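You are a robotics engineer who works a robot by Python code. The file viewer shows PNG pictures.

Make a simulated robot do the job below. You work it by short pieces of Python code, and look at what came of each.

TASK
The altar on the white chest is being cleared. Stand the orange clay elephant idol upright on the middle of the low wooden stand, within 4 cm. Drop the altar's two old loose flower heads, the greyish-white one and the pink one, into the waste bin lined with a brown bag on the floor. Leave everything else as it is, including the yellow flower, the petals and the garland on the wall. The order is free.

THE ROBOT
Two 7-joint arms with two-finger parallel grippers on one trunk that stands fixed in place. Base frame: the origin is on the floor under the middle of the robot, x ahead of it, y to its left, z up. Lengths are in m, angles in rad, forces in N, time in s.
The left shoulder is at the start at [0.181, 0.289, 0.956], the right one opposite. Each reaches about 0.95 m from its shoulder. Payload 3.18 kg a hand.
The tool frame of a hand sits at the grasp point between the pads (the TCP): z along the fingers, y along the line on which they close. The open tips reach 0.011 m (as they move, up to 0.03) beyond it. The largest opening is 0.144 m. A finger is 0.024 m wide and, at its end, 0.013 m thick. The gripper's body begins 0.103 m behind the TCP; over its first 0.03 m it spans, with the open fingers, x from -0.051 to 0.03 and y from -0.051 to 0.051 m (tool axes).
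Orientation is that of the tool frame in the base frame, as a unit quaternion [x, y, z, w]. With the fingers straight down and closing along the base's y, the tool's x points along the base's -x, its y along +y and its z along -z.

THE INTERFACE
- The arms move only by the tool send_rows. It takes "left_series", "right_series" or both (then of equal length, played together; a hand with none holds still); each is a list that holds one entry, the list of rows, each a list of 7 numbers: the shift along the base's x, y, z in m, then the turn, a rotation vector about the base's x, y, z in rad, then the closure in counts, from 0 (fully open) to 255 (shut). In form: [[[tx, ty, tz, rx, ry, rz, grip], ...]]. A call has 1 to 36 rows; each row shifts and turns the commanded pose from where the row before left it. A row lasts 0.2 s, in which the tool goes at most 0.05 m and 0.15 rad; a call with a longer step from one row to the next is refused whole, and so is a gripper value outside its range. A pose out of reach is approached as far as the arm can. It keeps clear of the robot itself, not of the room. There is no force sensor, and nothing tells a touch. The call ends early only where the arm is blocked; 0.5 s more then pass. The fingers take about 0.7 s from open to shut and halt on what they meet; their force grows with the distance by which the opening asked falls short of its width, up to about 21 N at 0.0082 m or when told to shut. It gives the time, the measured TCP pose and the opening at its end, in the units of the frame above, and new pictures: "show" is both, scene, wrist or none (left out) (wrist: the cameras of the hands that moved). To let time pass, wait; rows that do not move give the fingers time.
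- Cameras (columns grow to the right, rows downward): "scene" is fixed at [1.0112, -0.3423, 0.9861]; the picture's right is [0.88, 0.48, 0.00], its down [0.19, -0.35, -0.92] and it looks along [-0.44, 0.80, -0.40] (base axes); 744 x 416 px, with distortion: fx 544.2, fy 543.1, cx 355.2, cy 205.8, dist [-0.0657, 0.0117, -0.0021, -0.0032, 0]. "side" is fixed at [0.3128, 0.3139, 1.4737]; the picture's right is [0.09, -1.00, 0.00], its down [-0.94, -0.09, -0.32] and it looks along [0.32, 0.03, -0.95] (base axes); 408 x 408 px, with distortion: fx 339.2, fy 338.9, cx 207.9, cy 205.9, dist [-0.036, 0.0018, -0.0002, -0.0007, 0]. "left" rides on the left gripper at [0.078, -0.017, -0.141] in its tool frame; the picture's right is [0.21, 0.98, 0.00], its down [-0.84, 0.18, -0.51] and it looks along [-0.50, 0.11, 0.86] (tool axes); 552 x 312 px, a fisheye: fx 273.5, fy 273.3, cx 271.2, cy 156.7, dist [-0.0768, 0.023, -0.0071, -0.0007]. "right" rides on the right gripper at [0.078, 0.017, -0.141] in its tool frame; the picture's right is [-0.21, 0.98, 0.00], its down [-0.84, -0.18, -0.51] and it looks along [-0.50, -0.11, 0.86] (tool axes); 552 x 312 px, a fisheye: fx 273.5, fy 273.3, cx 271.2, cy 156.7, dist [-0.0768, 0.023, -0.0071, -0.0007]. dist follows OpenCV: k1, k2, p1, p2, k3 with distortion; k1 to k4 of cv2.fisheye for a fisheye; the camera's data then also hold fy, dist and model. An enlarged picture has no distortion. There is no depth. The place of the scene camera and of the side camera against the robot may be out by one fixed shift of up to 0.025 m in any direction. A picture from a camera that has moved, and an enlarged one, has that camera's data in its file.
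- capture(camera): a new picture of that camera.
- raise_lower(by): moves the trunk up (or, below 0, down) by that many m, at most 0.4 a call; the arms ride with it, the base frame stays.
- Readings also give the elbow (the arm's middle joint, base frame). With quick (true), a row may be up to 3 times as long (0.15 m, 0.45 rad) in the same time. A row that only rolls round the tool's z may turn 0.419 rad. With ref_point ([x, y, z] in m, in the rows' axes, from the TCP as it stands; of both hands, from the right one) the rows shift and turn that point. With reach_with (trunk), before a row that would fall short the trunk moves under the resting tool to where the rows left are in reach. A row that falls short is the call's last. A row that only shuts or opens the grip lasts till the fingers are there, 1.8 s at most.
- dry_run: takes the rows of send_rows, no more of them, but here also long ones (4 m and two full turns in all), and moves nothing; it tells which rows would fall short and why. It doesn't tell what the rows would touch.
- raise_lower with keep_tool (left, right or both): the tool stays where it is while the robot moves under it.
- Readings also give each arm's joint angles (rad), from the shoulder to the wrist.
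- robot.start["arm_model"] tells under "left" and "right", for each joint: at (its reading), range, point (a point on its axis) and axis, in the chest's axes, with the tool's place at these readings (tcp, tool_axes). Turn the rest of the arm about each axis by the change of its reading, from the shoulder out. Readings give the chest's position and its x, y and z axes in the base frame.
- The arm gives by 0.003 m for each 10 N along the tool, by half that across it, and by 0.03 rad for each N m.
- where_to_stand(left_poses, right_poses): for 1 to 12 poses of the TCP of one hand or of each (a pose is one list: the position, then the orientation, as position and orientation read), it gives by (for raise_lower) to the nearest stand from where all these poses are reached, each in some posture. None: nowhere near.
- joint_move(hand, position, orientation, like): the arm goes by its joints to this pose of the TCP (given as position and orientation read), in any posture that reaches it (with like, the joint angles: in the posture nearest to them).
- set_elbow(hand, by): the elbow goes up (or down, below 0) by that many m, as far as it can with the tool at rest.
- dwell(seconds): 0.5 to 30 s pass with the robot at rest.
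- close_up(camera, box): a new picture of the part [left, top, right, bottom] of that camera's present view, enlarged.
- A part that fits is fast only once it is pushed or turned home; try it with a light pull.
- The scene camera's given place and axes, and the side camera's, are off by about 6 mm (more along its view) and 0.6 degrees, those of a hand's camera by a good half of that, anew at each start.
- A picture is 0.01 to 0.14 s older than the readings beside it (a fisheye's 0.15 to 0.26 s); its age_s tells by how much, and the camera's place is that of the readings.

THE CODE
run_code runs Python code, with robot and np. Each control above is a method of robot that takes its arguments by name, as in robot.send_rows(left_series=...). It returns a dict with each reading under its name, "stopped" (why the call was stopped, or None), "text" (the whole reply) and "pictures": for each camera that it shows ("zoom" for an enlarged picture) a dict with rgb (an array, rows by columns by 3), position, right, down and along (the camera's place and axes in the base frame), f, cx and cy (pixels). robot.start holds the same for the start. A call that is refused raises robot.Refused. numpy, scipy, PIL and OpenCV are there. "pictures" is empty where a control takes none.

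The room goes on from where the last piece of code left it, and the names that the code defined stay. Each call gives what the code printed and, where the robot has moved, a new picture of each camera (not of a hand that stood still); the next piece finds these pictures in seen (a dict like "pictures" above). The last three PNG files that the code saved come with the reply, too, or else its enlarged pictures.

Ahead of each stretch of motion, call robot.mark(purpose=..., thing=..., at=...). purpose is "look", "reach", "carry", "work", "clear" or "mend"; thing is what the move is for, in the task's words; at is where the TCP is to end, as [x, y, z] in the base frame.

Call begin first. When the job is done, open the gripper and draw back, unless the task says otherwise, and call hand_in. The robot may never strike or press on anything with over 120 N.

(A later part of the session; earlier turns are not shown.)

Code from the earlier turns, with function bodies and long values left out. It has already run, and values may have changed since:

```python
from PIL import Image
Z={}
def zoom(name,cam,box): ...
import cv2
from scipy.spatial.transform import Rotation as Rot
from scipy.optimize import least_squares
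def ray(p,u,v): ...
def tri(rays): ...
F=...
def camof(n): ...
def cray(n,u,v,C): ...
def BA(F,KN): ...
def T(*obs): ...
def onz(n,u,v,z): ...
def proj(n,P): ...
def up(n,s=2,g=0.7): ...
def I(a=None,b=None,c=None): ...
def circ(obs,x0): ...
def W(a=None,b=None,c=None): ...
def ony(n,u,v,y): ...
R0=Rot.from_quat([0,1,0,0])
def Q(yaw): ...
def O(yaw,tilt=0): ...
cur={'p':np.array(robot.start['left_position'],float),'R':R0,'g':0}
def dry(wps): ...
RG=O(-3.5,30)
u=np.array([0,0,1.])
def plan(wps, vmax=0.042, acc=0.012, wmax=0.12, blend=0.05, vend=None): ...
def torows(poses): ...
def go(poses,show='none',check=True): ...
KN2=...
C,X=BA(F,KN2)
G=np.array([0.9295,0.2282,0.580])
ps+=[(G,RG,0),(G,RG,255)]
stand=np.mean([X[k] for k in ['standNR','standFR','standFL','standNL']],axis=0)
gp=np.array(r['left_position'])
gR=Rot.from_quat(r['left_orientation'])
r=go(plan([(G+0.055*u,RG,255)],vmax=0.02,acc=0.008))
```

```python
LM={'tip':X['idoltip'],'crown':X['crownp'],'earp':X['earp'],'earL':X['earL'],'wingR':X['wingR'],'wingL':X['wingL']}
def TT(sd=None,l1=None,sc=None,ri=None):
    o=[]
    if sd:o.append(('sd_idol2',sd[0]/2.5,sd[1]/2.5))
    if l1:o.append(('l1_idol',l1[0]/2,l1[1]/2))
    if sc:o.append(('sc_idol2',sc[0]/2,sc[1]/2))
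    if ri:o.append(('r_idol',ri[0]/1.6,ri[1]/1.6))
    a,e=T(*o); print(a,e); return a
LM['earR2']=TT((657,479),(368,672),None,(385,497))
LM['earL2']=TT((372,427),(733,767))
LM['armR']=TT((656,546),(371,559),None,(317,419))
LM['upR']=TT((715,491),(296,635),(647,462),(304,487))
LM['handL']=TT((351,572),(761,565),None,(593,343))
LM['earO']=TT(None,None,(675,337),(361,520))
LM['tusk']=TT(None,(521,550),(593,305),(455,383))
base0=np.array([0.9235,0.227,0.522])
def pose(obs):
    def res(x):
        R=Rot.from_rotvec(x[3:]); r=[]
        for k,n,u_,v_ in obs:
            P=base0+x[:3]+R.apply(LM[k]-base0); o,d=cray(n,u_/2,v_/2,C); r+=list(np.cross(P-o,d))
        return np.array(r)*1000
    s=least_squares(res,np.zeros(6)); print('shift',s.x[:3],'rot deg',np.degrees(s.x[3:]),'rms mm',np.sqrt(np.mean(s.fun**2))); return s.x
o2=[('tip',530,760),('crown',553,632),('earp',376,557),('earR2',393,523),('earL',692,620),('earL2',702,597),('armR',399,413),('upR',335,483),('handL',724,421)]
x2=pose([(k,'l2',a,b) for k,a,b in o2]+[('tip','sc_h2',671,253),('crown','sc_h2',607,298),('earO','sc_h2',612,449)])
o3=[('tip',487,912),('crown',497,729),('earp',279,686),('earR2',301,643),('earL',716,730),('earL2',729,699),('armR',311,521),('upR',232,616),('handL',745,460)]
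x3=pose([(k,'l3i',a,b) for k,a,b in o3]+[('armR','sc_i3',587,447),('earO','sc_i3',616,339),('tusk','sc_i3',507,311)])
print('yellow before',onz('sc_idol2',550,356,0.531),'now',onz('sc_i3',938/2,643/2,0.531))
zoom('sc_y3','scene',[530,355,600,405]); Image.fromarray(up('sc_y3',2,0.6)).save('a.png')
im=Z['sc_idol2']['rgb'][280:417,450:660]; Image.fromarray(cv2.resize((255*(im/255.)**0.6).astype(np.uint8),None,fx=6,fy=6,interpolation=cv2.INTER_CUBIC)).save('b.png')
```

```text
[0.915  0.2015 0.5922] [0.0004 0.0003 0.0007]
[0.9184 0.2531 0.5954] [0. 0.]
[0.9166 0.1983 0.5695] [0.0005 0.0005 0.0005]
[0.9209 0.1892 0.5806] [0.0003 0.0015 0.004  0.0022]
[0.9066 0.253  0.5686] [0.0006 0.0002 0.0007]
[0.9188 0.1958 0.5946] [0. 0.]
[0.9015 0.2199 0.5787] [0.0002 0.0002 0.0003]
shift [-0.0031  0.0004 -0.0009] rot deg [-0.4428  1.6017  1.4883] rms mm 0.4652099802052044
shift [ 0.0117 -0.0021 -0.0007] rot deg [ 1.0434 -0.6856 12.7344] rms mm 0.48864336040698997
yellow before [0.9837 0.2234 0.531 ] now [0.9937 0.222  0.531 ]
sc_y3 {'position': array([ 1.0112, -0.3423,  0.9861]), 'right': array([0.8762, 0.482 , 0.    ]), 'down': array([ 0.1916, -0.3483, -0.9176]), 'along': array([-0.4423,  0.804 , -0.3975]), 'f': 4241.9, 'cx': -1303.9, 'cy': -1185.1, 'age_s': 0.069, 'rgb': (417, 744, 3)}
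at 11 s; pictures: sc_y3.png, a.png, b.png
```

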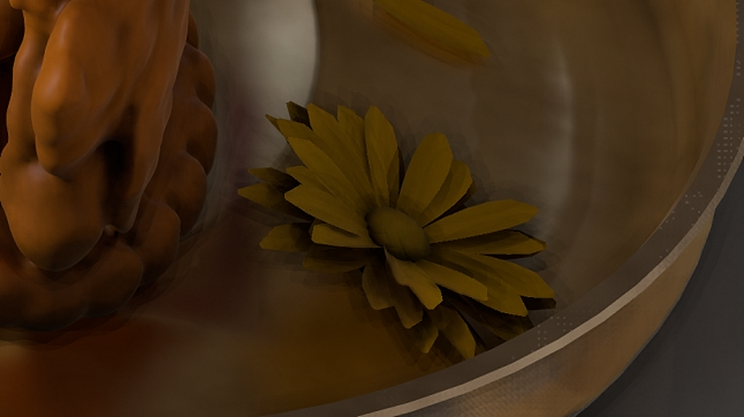

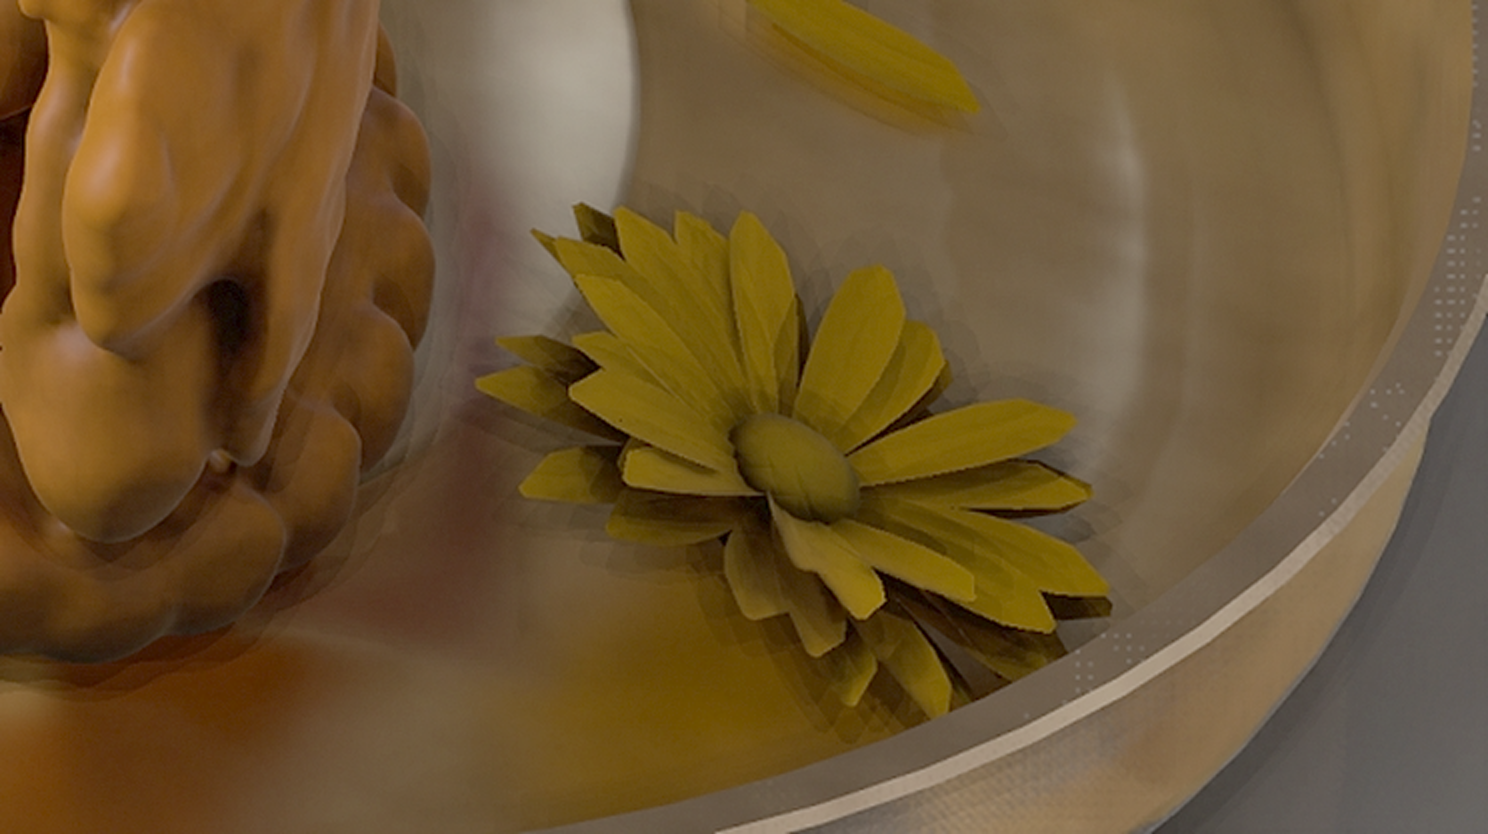

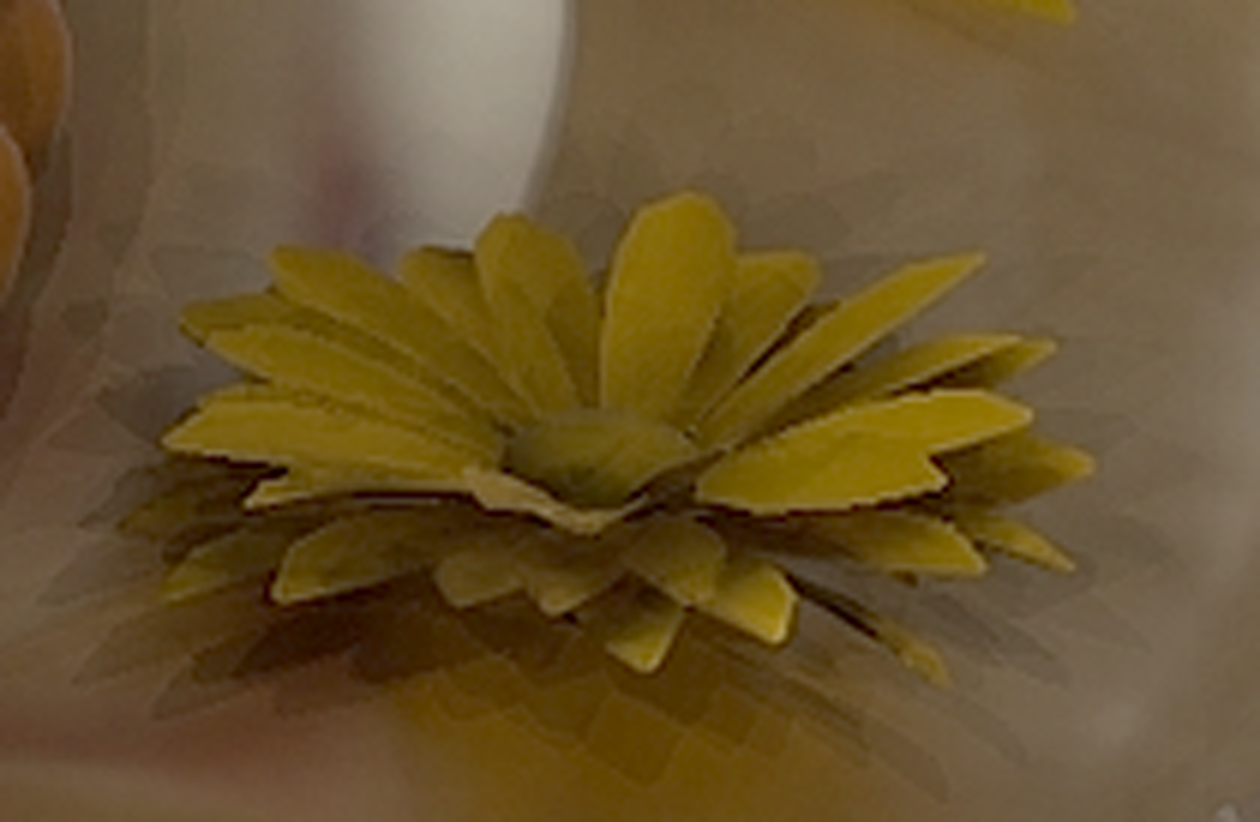

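```python
def onpad(n,u_,v_,y,p,R):
    o,d=cray(n,u_/2,v_/2,C); o=R.inv().apply(o-p); d=R.inv().apply(d); return np.round(o+d*(y-o[1])/d[1],4)
for nm,uv in [('tip near',(248,375)),('top near',(118,515)),('top far',(118,645)),('knob',(216,475))]: print('R',nm,onpad('l2',*uv,-0.0597,gp,gR))
for nm,uv in [('tip near',(830,500)),('tip far',(820,620)),('top near',(955,680)),('top far',(898,772)),('knob',(848,595))]: print('L',nm,onpad('l2',*uv,0.0597,gp,gR))
for k in ('wingR','wingL'): print(k,gR.inv().apply(LM[k]-gp))
def pts_now(x): return {k:base0+x[:3]+Rot.from_rotvec(x[3:]).apply(v-base0) for k,v in LM.items()}
for k,v in pts_now(x3).items(): print(k,v)
for t in (0,5,10,15,20):
    Rq=O(9.7,t)*Rot.from_euler('z',90,degrees=True); Rq2=O(9.7,t)*Rot.from_euler('z',-90,degrees=True)
    print(t,[robot.where_to_stand(left_poses=[[0.93,0.225,0.595]+list(q.as_quat())])['text'] for q in (Rq,Rq2)])
```

```text
R tip near [ 0.0142 -0.0597  0.0129]
R top near [ 0.0165 -0.0597 -0.0433]
R top far [-0.0031 -0.0597 -0.0449]
R knob [ 0.0022 -0.0597 -0.0044]
L tip near [0.0072 0.0597 0.0242]
L tip far [-0.0117  0.0597  0.0065]
L top near [ 0.0094  0.0597 -0.0367]
L top far [-0.0106  0.0597 -0.0364]
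L knob [-0.0015  0.0597  0.001 ]
wingR [-0.0012 -0.0618  0.0006]
wingL [-0.0012  0.0569 -0.0019]
tip [0.9308 0.2231 0.6244]
crown [0.9186 0.2209 0.609 ]
earp [0.9325 0.1955 0.5969]
earL [0.9247 0.2465 0.5989]
wingR [0.9516 0.1663 0.578 ]
wingL [0.9314 0.2832 0.5825]
earR2 [0.9318 0.1968 0.591 ]
earL2 [0.9237 0.2478 0.5951]
armR [0.9343 0.1945 0.5683]
upR [0.9404 0.1863 0.5793]
handL [0.9125 0.2456 0.5681]
earO [0.9367 0.192  0.5933]
tusk [0.9147 0.212  0.5776]
0 ['by: None', 'by: None']
5 ['by: None', 'by: None']
10 ['by: None', 'by: None']
15 ['by: None', 'by: None']
20 ['by: None', 'by: None']
at 11 s; pictures: scene, side
```

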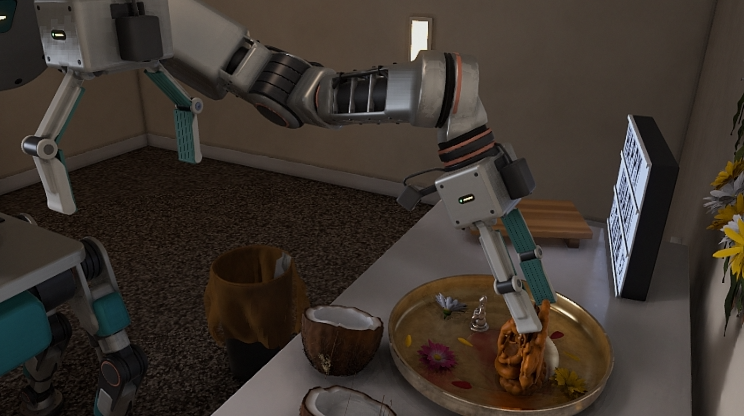

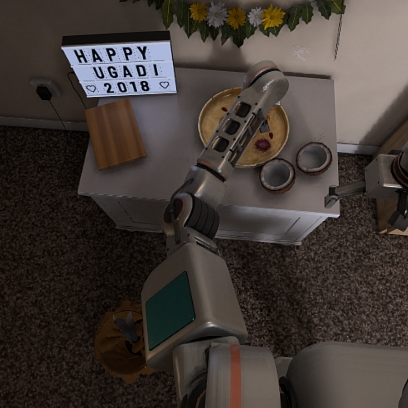

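```python
def FB(yaw,t,s,side=0): # closing along the idol's normal; t forward tilt, side: tilt about the closing axis
    return Rot.from_euler('z',yaw,degrees=True)*Rot.from_euler('y',-t,degrees=True)*Rot.from_euler('x',side,degrees=True)*R0*Rot.from_euler('z',s*90,degrees=True)
for x in (0.80,0.84,0.86,0.88,0.90):
    print(x,robot.where_to_stand(left_poses=[[x,0.225,0.595]+list(FB(9.7,0,1).as_quat())])['text'], robot.where_to_stand(left_poses=[[x,0.225,0.595]+list(O(0,0).as_quat())])['text'])
for t in (22,25,30):
    print(t,robot.where_to_stand(left_poses=[[0.93,0.225,0.595]+list(FB(9.7,t,1).as_quat())])['text'])
for t in (10,14,17,20):
    for s in (1,-1):
        print(t,s,end=' '); dry([([0.89,0.225,0.70],FB(9.7,t+5,s)),([0.925,0.223,0.60],FB(9.7,t,s))])
```

```text
0.8 by: 0.0 by: 0.0
0.84 by: None by: None
0.86 by: None by: None
0.88 by: None by: None
0.9 by: None by: None
22 by: None
25 by: 0.0
30 by: 0.0
10 1 left hand would fall short: row 2 (row 2: the arm is stretched; short by 0.015 m and 0.017 rad; the last pose is in reach with the trunk moved by -0.05 m; with reach_with the robot looks for a place from which the rows are in reach)
10 -1 left hand would fall short: row 2 (row 2: the arm is stretched; short by 0.016 m and 0.017 rad; the last pose is in reach with the trunk moved by -0.05 m; with reach_with the robot looks for a place from which the rows are in reach)
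14 1 every row is in reach
14 -1 every row is in reach
17 1 every row is in reach
17 -1 every row is in reach
20 1 every row is in reach
20 -1 every row is in reach
at 11 s; pictures: scene, side
```

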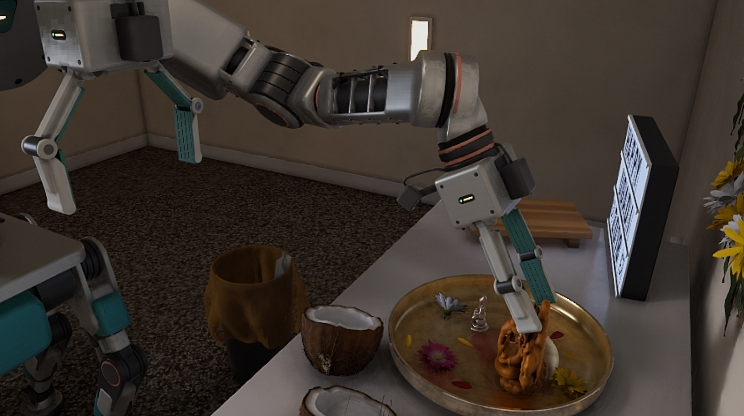

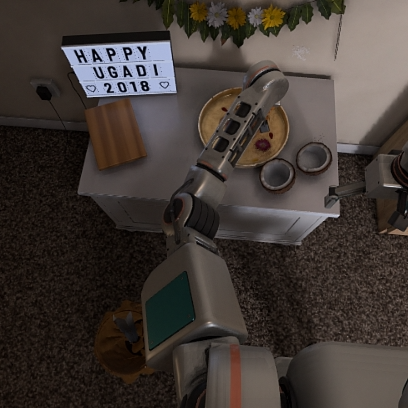

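```python
import io,contextlib
def dq(wps):
    with contextlib.redirect_stdout(io.StringIO()): r=dry(wps)
    t=r['text']
    return 'ok' if 'every row' in t else ('TRUNK' if 'trunk moved' in t else 'no')+' '+t[t.find('short by'):t.find('short by')+18]
for side in (0,-10,-20,10):
    print('side',side,FB(9.7,0,1,side).apply([0,0,-1]),[(t,dq([([0.89,0.225,0.70],FB(9.7,20,1)),([0.928,0.223,0.60],FB(9.7,t,1,side))])) for t in (0,2,4,6,8)])
for off in (0,0.015):
    print('stand',off,[(t,dq([([0.8,0.6,0.70],FB(28,20,1)),([0.836-off*0.87,0.654-off*0.5,0.622],FB(28,t,1))])) for t in (0,2,4,6,8,10)])
```

```text
side 0 [0. 0. 1.] [(0, 'no short by 0.045 m a'), (2, 'no short by 0.04 m an'), (4, 'no short by 0.035 m a'), (6, 'TRUNK short by 0.029 m a'), (8, 'TRUNK short by 0.023 m a')]
side -10 [-0.0293  0.1712  0.9848] [(0, 'no short by 0.04 m an'), (2, 'no short by 0.034 m a'), (4, 'TRUNK short by 0.028 m a'), (6, 'TRUNK short by 0.021 m a'), (8, 'TRUNK short by 0.013 m a')]
side -20 [-0.0576  0.3371  0.9397] [(0, 'no short by 0.034 m a'), (2, 'no short by 0.027 m a'), (4, 'TRUNK short by 0.023 m a'), (6, 'TRUNK short by 0.016 m a'), (8, 'TRUNK short by 0.009 m a')]
side 10 [ 0.0293 -0.1712  0.9848] [(0, 'no short by 0.05 m an'), (2, 'no short by 0.046 m a'), (4, 'no short by 0.042 m a'), (6, 'no short by 0.039 m a'), (8, 'no short by 0.033 m a')]
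stand 0 [(0, 'no short by 0.035 m a'), (2, 'no short by 0.032 m a'), (4, 'no short by 0.027 m a'), (6, 'TRUNK short by 0.022 m a'), (8, 'TRUNK short by 0.016 m a'), (10, 'TRUNK short by 0.009 m a')]
stand 0.015 [(0, 'no short by 0.026 m a'), (2, 'no short by 0.02 m an'), (4, 'TRUNK short by 0.016 m a'), (6, 'TRUNK short by 0.009 m a'), (8, 'ok'), (10, 'ok')]
at 11 s; pictures: scene, side
```

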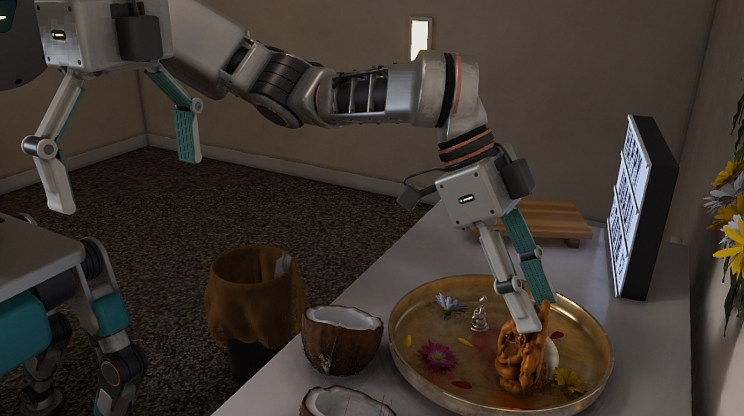

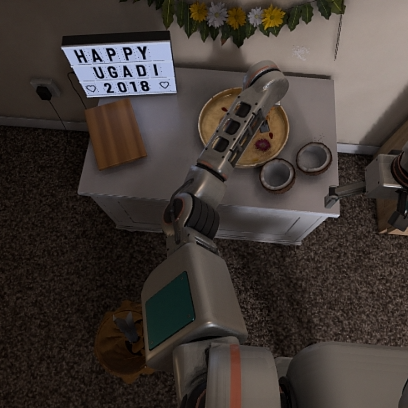

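```python
robot.mark(purpose='mend',thing='orange clay elephant idol',at=[0.905,0.222,0.69])
p0=cur['p'].copy(); ps=[(p0,RG,138)]
cur['g']=138
H=np.array([0.905,0.222,0.688]); RH=FB(9.7,14,1)
ps+=plan([(p0+np.array([-0.014,0,0.042]),RG,125),(H+np.array([0,0,0.004]),RH,112)],vmax=0.02,acc=0.01,wmax=0.14,blend=0.012)
for q,S_,g in ps: print(q,np.round(np.degrees((S_*RG.inv()).magnitude()),1),g)
r=go(ps)
if r and not r['stopped']:
    r=robot.raise_lower(by=-0.05,keep_tool='left'); print(r['text'])
```

```text
[0.9295 0.2282 0.635 ] 0.0 138
[0.928  0.2282 0.6395] 0.0 137.0
[0.9235 0.2282 0.6529] 0.0 132.0
[0.9176 0.2281 0.6703] 1.8 127.0
[0.9152 0.2275 0.6759] 9.6 124.0
[0.9136 0.2268 0.679 ] 17.3 123.0
[0.9123 0.2262 0.6813] 25.1 121.0
[0.9112 0.2256 0.6831] 32.8 120.0
[0.9101 0.225  0.6847] 40.6 118.0
[0.9091 0.2244 0.6862] 48.3 117.0
[0.9081 0.2238 0.6876] 56.1 116.0
[0.907  0.2232 0.6891] 63.8 115.0
[0.906  0.2226 0.6906] 71.6 113.0
[0.9053 0.2221 0.6916] 77.2 112.0
[0.905 0.222 0.692] 79.1 112.0
15 rows
time_s: 15.0
left_position: [0.906, 0.2212, 0.6908]
left_orientation: [0.641, 0.758, 0.092, 0.079]
left_grip_width: 0.0799
left_joint angles: [1.995, 0.176, -0.857, 0.794, 1.4, -1.958, -0.351]
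left_elbow: [0.535, 0.3277, 0.8743]
right_position: [0.5723, 0.0049, 0.788]
right_orientation: [0.0, 1.0, -0.001, 0.001]
right_grip_width: 0.1436
right_joint angles: [2.571, 0.195, -1.665, 1.758, -1.85, 1.792, -2.164]
right_elbow: [0.5307, -0.3284, 1.0599]
left joints allow a turn about the tool's z of: [2.618, -3.316]
trunk travel left (down, up): [-0.05, 0.319]
chest position: [0.1652, -0.0002, 0.9685]
chest axes: [[0.7625, 0.0, -0.647], [0.0, 1.0, 0.0], [0.647, 0.0, 0.7625]]
stopped None err [ 0.001  -0.0008 -0.0012] [-0.002   0.0009 -0.0026]
time_s: 16.6
left_position: [0.9052, 0.2221, 0.6934]
left_orientation: [0.641, 0.758, 0.093, 0.08]
left_grip_width: 0.0799
left_joint angles: [2.178, 0.234, -0.824, 0.986, 1.545, -2.18, -0.159]
left_elbow: [0.556, 0.3503, 0.8304]
right_position: [0.5714, 0.0055, 0.7387]
right_orientation: [-0.001, 1.0, -0.001, 0.0]
right_grip_width: 0.1436
right_joint angles: [2.78, 0.197, -1.682, 1.826, -1.801, 1.745, -2.089]
right_elbow: [0.5492, -0.3308, 1.0208]
trunk travel left (down, up): [0.0, 0.369]
chest position: [0.1908, 0.0009, 0.9216]
chest axes: [[0.6393, 0.0, -0.7689], [0.0, 1.0, 0.0], [0.7689, 0.0, 0.6393]]
at 17 s; pictures: scene, right, left, side
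```

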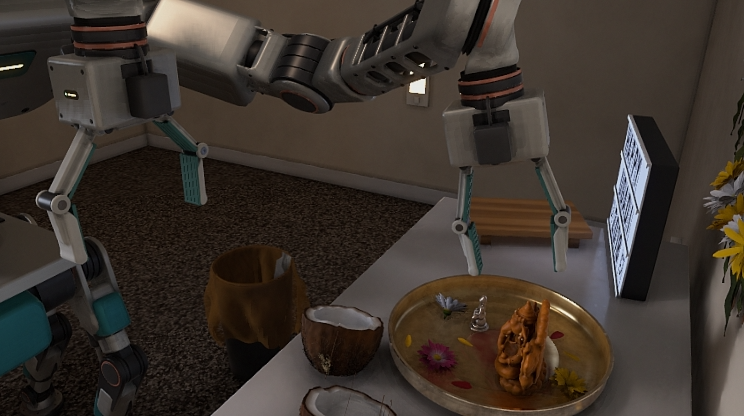

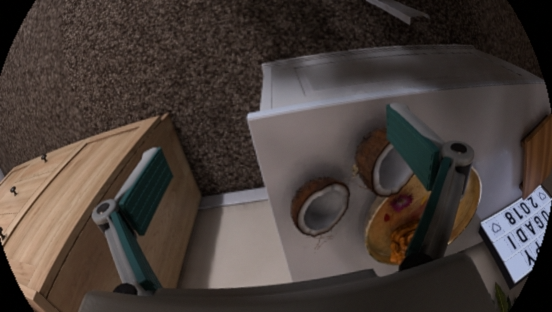

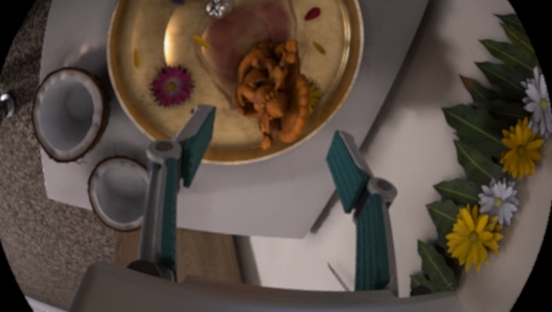

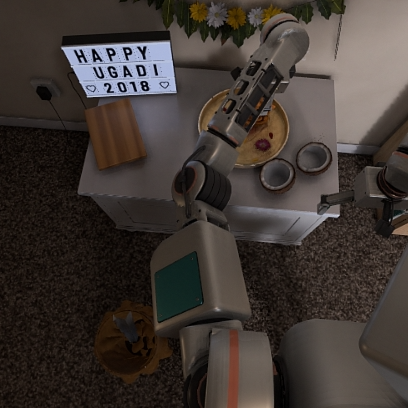

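```python
cur['p']=np.array(r['left_position']); cur['R']=Rot.from_quat(r['left_orientation'])
zoom('sc_i4','scene',[480,290,600,410])
zoom('l4i','left',[220,25,345,160])
zoom('r4i','right',[360,170,470,280])
Image.fromarray(up('sc_i4',2)).save('a.png');Image.fromarray(up('l4i',2,0.6)).save('b.png');Image.fromarray(up('r4i',1.5)).save('c.png')
for k,v in pts_now(x3).items(): print(k,proj('l4i',v)[0].round()*2,proj('sc_i4',v)[0].round()*2)
```

```text
sc_i4 {'position': array([ 1.0112, -0.3423,  0.9861]), 'right': array([0.8762, 0.482 , 0.    ]), 'down': array([ 0.1916, -0.3483, -0.9176]), 'along': array([-0.4423,  0.804 , -0.3975]), 'f': 1805.2, 'cx': -255.2, 'cy': -282.2, 'age_s': 0.102, 'rgb': (417, 744, 3)}
l4i {'position': array([0.8436, 0.2915, 0.8262]), 'right': array([0.9017, 0.3618, 0.2368]), 'down': array([ 0.1891, -0.8224,  0.5366]), 'along': array([ 0.3888, -0.439 , -0.81  ]), 'f': 976.6, 'cx': 227.7, 'cy': 539.9, 'age_s': 0.166, 'rgb': (552, 552, 3)}
r4i {'position': array([0.4945, 0.0226, 0.8794]), 'right': array([0.2064, 0.9785, 0.0002]), 'down': array([ 0.8434, -0.178 ,  0.5069]), 'along': array([ 0.496 , -0.1044, -0.862 ]), 'f': 751.2, 'cx': -255.3, 'cy': 6.1, 'age_s': 0.208, 'rgb': (552, 552, 3)}
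tip [542. 788.] [642.  86.]
crown [408. 726.] [556. 146.]
earp [416. 890.] [592. 306.]
earL [512. 510.] [620. 130.]
wingR [ 436. 1028.] [652. 538.]
wingL [644. 188.] [692. 116.]
earR2 [406. 860.] [586. 330.]
earL2 [500. 486.] [614. 144.]
armR [382. 806.] [580. 450.]
upR [416. 900.] [614. 438.]
handL [362. 414.] [532. 254.]
earO [430. 906.] [610. 344.]
tusk [306. 684.] [500. 314.]
at 17 s; pictures: a.png, b.png, c.png
```

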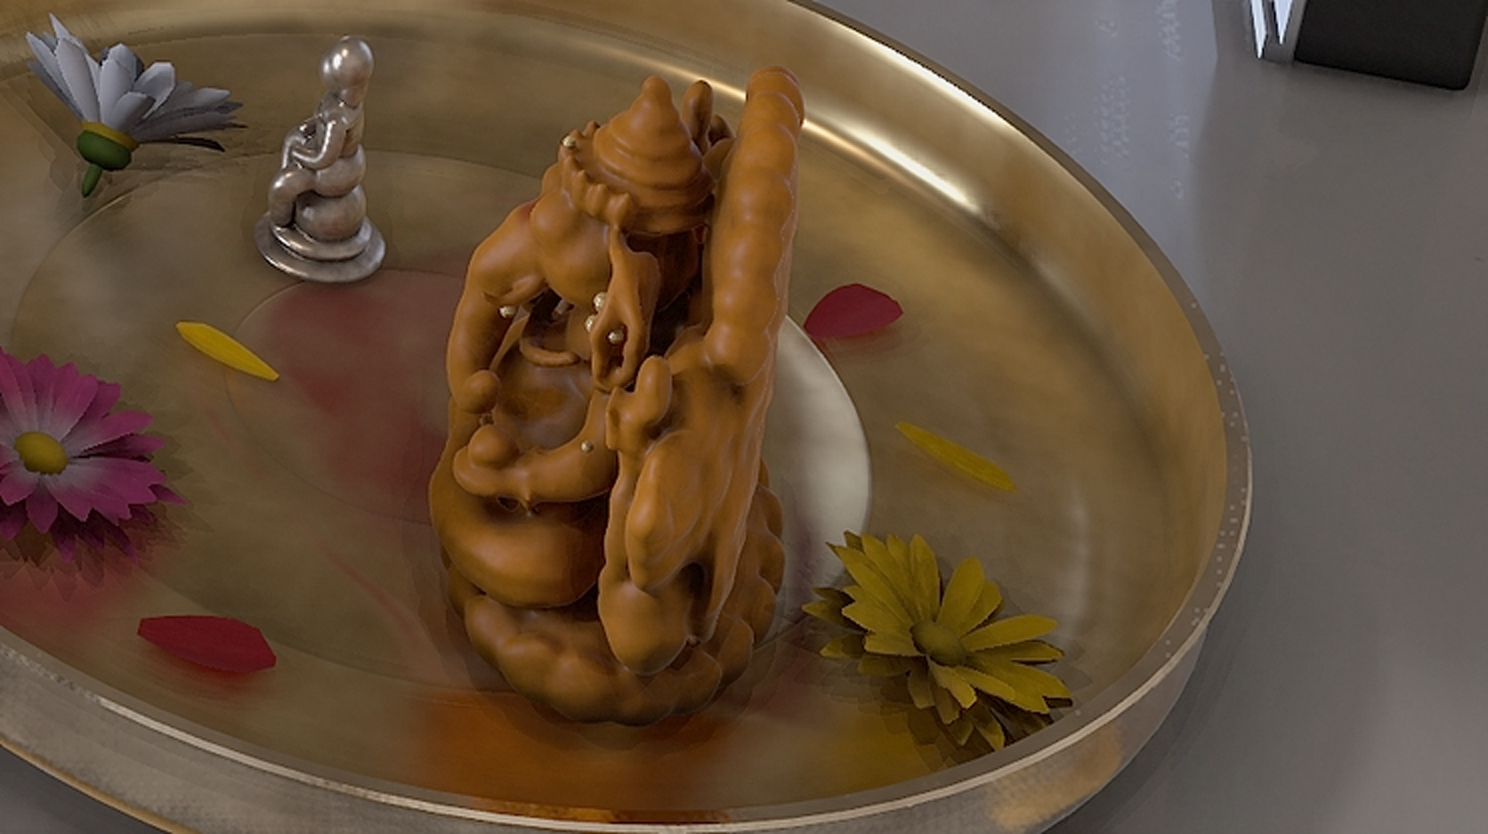

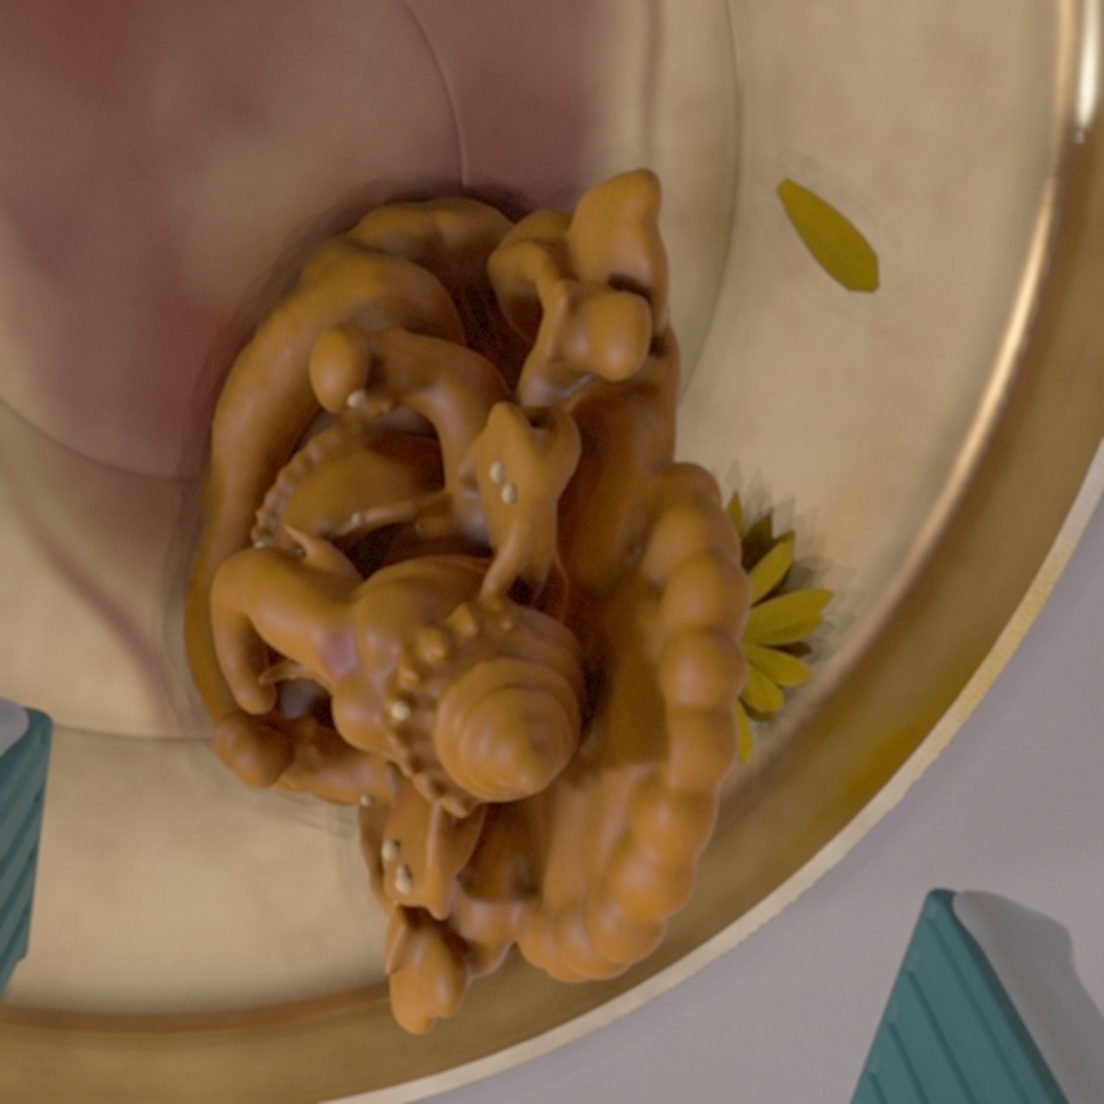

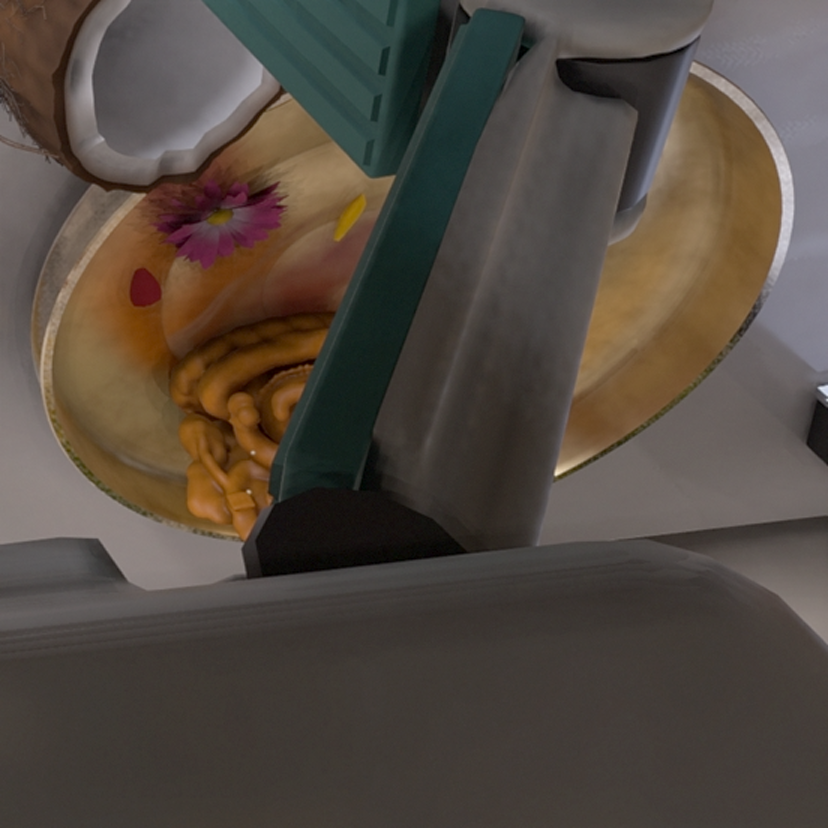

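```python
def h(n,a,b): return (n,a/2,b/2)
F['tip2']=[h('sc_i4',655,80),h('l4i',527,778),h('l3i',487,912)]
F['crown2']=[h('sc_i4',570,143),h('l4i',400,711),h('l3i',497,729)]
F['earp2']=[h('sc_i4',600,300),h('l4i',403,884),h('l3i',279,686)]
F['earR22']=[h('sc_i4',592,324),h('l4i',391,850),h('l3i',301,643)]
F['armR2']=[h('sc_i4',587,446),h('l4i',366,799),h('l3i',311,521)]
F['handL2']=[h('l4i',356,398),h('l3i',745,460)]
F['earL2']=[h('l4i',509,493),h('l3i',716,730)]
F['ypB'].append(h('l4i',830,238))
C,X=BA(F,KN2)
print('trunk bend',T(h('l4i',240,590),h('l3i',520,350),h('sc_i4',470,370)))
print('trunk top spot',T(h('l4i',335,655),h('l3i',513,590)))
print('halo top bead',T(h('l4i',700,745),h('l3i',530,990),h('sc_i4',765,140)))
print('halo beads',T(h('l4i',668,830),h('l3i',462,985),h('sc_i4',760,160)),T(h('l4i',700,670),h('l3i',600,965),h('sc_i4',770,105)))
print('wingL',T(h('l4i',645,175),h('l3i',982,712)),'wingR',T(h('sc_i4',648,525),h('l3i',85,635)))
print('yflower petal', T(h('l4i',832,594),h('sc_i4',1056,622)), T(h('l4i',793,534),h('sc_i4',1001,595)),T(h('l4i',808,673),h('sc_i4',1062,652)))
for z in (0.545,0.55,0.555,0.56): print(z,onz('sc_i4',430,266,z),onz('sc_i4',422,306,z),onz('sc_i4',403,304,z))
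```

```text
cost 34.20945987939825 
 [[-0.0001  0.014  -0.0125 -0.0018 -0.0048  0.0082]
 [-0.004   0.0041 -0.0093 -0.0026 -0.0015 -0.    ]
 [-0.0024 -0.003   0.0036 -0.0039 -0.0002  0.0003]
 [-0.0005  0.001   0.0016 -0.0013 -0.0016 -0.0025]] [-0.0019  0.0082 -0.0102]
ypA [0.8562 0.249  0.5242] [0.0006, 0.0004, 0.0008, 0.0013, 0.0002]
rpA [0.88   0.1686 0.5247] [0.0009, 0.0008, 0.0004, 0.0005]
rpB [0.9613 0.3204 0.5259] [0.0006, 0.0007, 0.0003, 0.0003]
ypB [0.986  0.2856 0.5246] [0.0002, 0.001, 0.0004, 0.0002]
ypC [0.7889 0.2146 0.524 ] [0.0003, 0.0005]
pink [0.8382 0.1932 0.5315] [0.0002, 0.0003, 0.0004]
silverhead [0.8628 0.2922 0.5688] [0.0007, 0.0012, 0.0008, 0.0003]
idoltip [0.919  0.229  0.6258] [0.0005, 0.0005, 0.0001]
standNR [0.7654 0.5427 0.5419] [0.0017, 0.0007, 0.001]
standFR [0.9642 0.6319 0.545 ] [0.0004, 0.0005, 0.0006]
standFL [0.9056 0.7671 0.5447] [0.0005, 0.0003, 0.0002]
standNL [0.7044 0.6792 0.5428] [0.0008, 0.0005]
chestNL [0.6389 0.742  0.507 ] [0.0019, 0.0011]
chestNR [ 0.6399 -0.0468  0.5064] [0.0006, 0.003, 0.0048]
stem [0.8129 0.2839 0.5233] [0.0001, 0.0002, 0.0004]
earp [0.9143 0.2013 0.5988] [0.001, 0.0004, 0.0006, 0.0004]
crownp [0.9065 0.2293 0.6106] [0.001, 0.0002, 0.0003]
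wingR [0.9257 0.1685 0.581 ] [0.0007, 0.0001]
wingL [0.9318 0.2866 0.5834] [0.0008, 0.0001]
earL [0.9173 0.2528 0.6007] [0.0003, 0.0]
tip2 [0.9299 0.2243 0.6253] [0.001, 0.0004, 0.0001]
crown2 [0.9183 0.2224 0.6092] [0.0008, 0.0003, 0.0002]
earp2 [0.9312 0.1963 0.5976] [0.001, 0.0002, 0.0003]
earR22 [0.9303 0.1979 0.5912] [0.001, 0.0002, 0.0003]
armR2 [0.9327 0.1954 0.5684] [0.0011, 0.0001, 0.0003]
handL2 [0.9125 0.2474 0.567 ] [0.0002, 0.0001]
earL2 [0.9253 0.2481 0.5982] [0.0004, 0.0002]
sc_hands 0.0001
sc_hands 0.0006
sc_hands 0.0003
sc_hands 0.0015
sd_rh 0.0004
sd_lh 0.0007
sc_h1 0.0016
l1_0 0.0025
l1_0 0.0003
trunk bend (array([0.9079, 0.2179, 0.5605]), array([0.0008, 0.0007, 0.0004]))
trunk top spot (array([0.9134, 0.2219, 0.5933]), array([0.0002, 0.0002]))
halo top bead (array([0.951 , 0.2311, 0.619 ]), array([0.0009, 0.0027, 0.0032]))
halo beads (array([0.9512, 0.2217, 0.6205]), array([0.0005, 0.0026, 0.0026])) (array([0.9482, 0.2399, 0.6178]), array([0.0004, 0.0007, 0.0005]))
wingL (array([0.933 , 0.2849, 0.5811]), array([0.0004, 0.0004])) wingR (array([0.9485, 0.167 , 0.5798]), array([0.0003, 0.0003]))
yflower petal (array([1.009 , 0.2372, 0.532 ]), array([0.0001, 0.0001])) (array([0.9994, 0.2436, 0.5289]), array([0.0002, 0.0002])) (array([1.0102, 0.2246, 0.5356]), array([0.0009, 0.0009]))
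0.545 [0.976  0.2277 0.545 ] [0.9773 0.2055 0.545 ] [0.9715 0.2033 0.545 ]
0.55 [0.9764 0.2212 0.55  ] [0.9777 0.1992 0.55  ] [0.972  0.1971 0.55  ]
0.555 [0.9768 0.2147 0.555 ] [0.9781 0.193  0.555 ] [0.9724 0.1909 0.555 ]
0.56 [0.9772 0.2083 0.56  ] [0.9785 0.1868 0.56  ] [0.9729 0.1847 0.56  ]
at 17 s; pictures: none, as the robot has not moved
```

```python
G2=np.array([0.9262,0.2232,0.596])
for t in (3,4,5,6,7): print(t,dq([(G2-0.06*FB(7.5,t,1).apply([0,0,1]),FB(7.5,t+1,1)),(G2,FB(7.5,t,1))]))
RG2=FB(7.5,6,1); z2=RG2.apply([0,0,1])
ps=plan([(G2-0.072*z2,FB(7.5,7,1),108),(G2,RG2,108)],vmax=0.018,acc=0.008,blend=0.012)
for q,S_,g in ps: print(q,S_.apply([0,0,1]),g)
robot.mark(purpose='mend',thing='orange clay elephant idol',at=[float(x) for x in G2])
r=go(ps)
zoom('sc_i5','scene',[470,270,610,410])
zoom('l5i','left',[170,70,380,250])
Image.fromarray(up('sc_i5',2)).save('a.png');Image.fromarray(up('l5i',2,0.6)).save('b.png')
```

```text
3 no short by 0.061 m a
4 no short by 0.037 m a
5 no short by 0.016 m a
6 ok
7 ok
[0.907  0.2221 0.6899] [ 0.2245  0.0351 -0.9738] 111.0
[0.9124 0.2222 0.6797] [ 0.1772  0.0259 -0.9838] 110.0
[0.9186 0.2223 0.6636] [ 0.1253  0.0167 -0.992 ] 108.0
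[0.921  0.2225 0.6461] [ 0.1157  0.0152 -0.9932] 108.0
[0.9228 0.2228 0.6286] [ 0.1115  0.0147 -0.9937] 108.0
[0.9246 0.223  0.6114] [ 0.1073  0.0141 -0.9941] 108.0
[0.9258 0.2231 0.5999] [ 0.1046  0.0138 -0.9944] 108.0
[0.9262 0.2232 0.596 ] [ 0.1036  0.0136 -0.9945] 108.0
8 rows
time_s: 18.8
left_position: [0.925, 0.2235, 0.595]
left_orientation: [0.659, 0.751, 0.04, 0.033]
left_grip_width: 0.0828
left_joint angles: [2.269, 0.005, -0.857, 0.286, 1.36, -1.791, -0.672]
left_elbow: [0.5632, 0.2665, 0.8634]
right_position: [0.5728, 0.0059, 0.7378]
right_orientation: [-0.001, 1.0, -0.001, -0.002]
right_grip_width: 0.144
right_joint angles: [2.779, 0.197, -1.682, 1.826, -1.801, 1.745, -2.089]
right_elbow: [0.5526, -0.3285, 1.0203]
left joints allow a turn about the tool's z of: [2.269, -0.349]
trunk travel left (down, up): [0.0, 0.369]
chest position: [0.1911, 0.0008, 0.9215]
chest axes: [[0.639, 0.0001, -0.7692], [0.0, 1.0, 0.0001], [0.7692, -0.0001, 0.639]]
stopped None err [-0.0012  0.0003 -0.001 ] [ 0.003   0.0015 -0.0004]
sc_i5 {'position': array([ 1.0112, -0.3423,  0.9861]), 'right': array([0.8762, 0.482 , 0.    ]), 'down': array([ 0.1916, -0.3483, -0.9176]), 'along': array([-0.4423,  0.804 , -0.3975]), 'f': 1551.2, 'cx': -167.5, 'cy': -184.7, 'age_s': 0.082, 'rgb': (417, 744, 3)}
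l5i {'position': array([0.8856, 0.2977, 0.7316]), 'right': array([0.9375, 0.3327, 0.1016]), 'down': array([ 0.2348, -0.8208,  0.5207]), 'along': array([ 0.2567, -0.4643, -0.8477]), 'f': 638.9, 'cx': 264.4, 'cy': 266.2, 'age_s': 0.179, 'rgb': (552, 552, 3)}
at 19 s; pictures: scene, left, side, l5i.png, a.png, b.png
```

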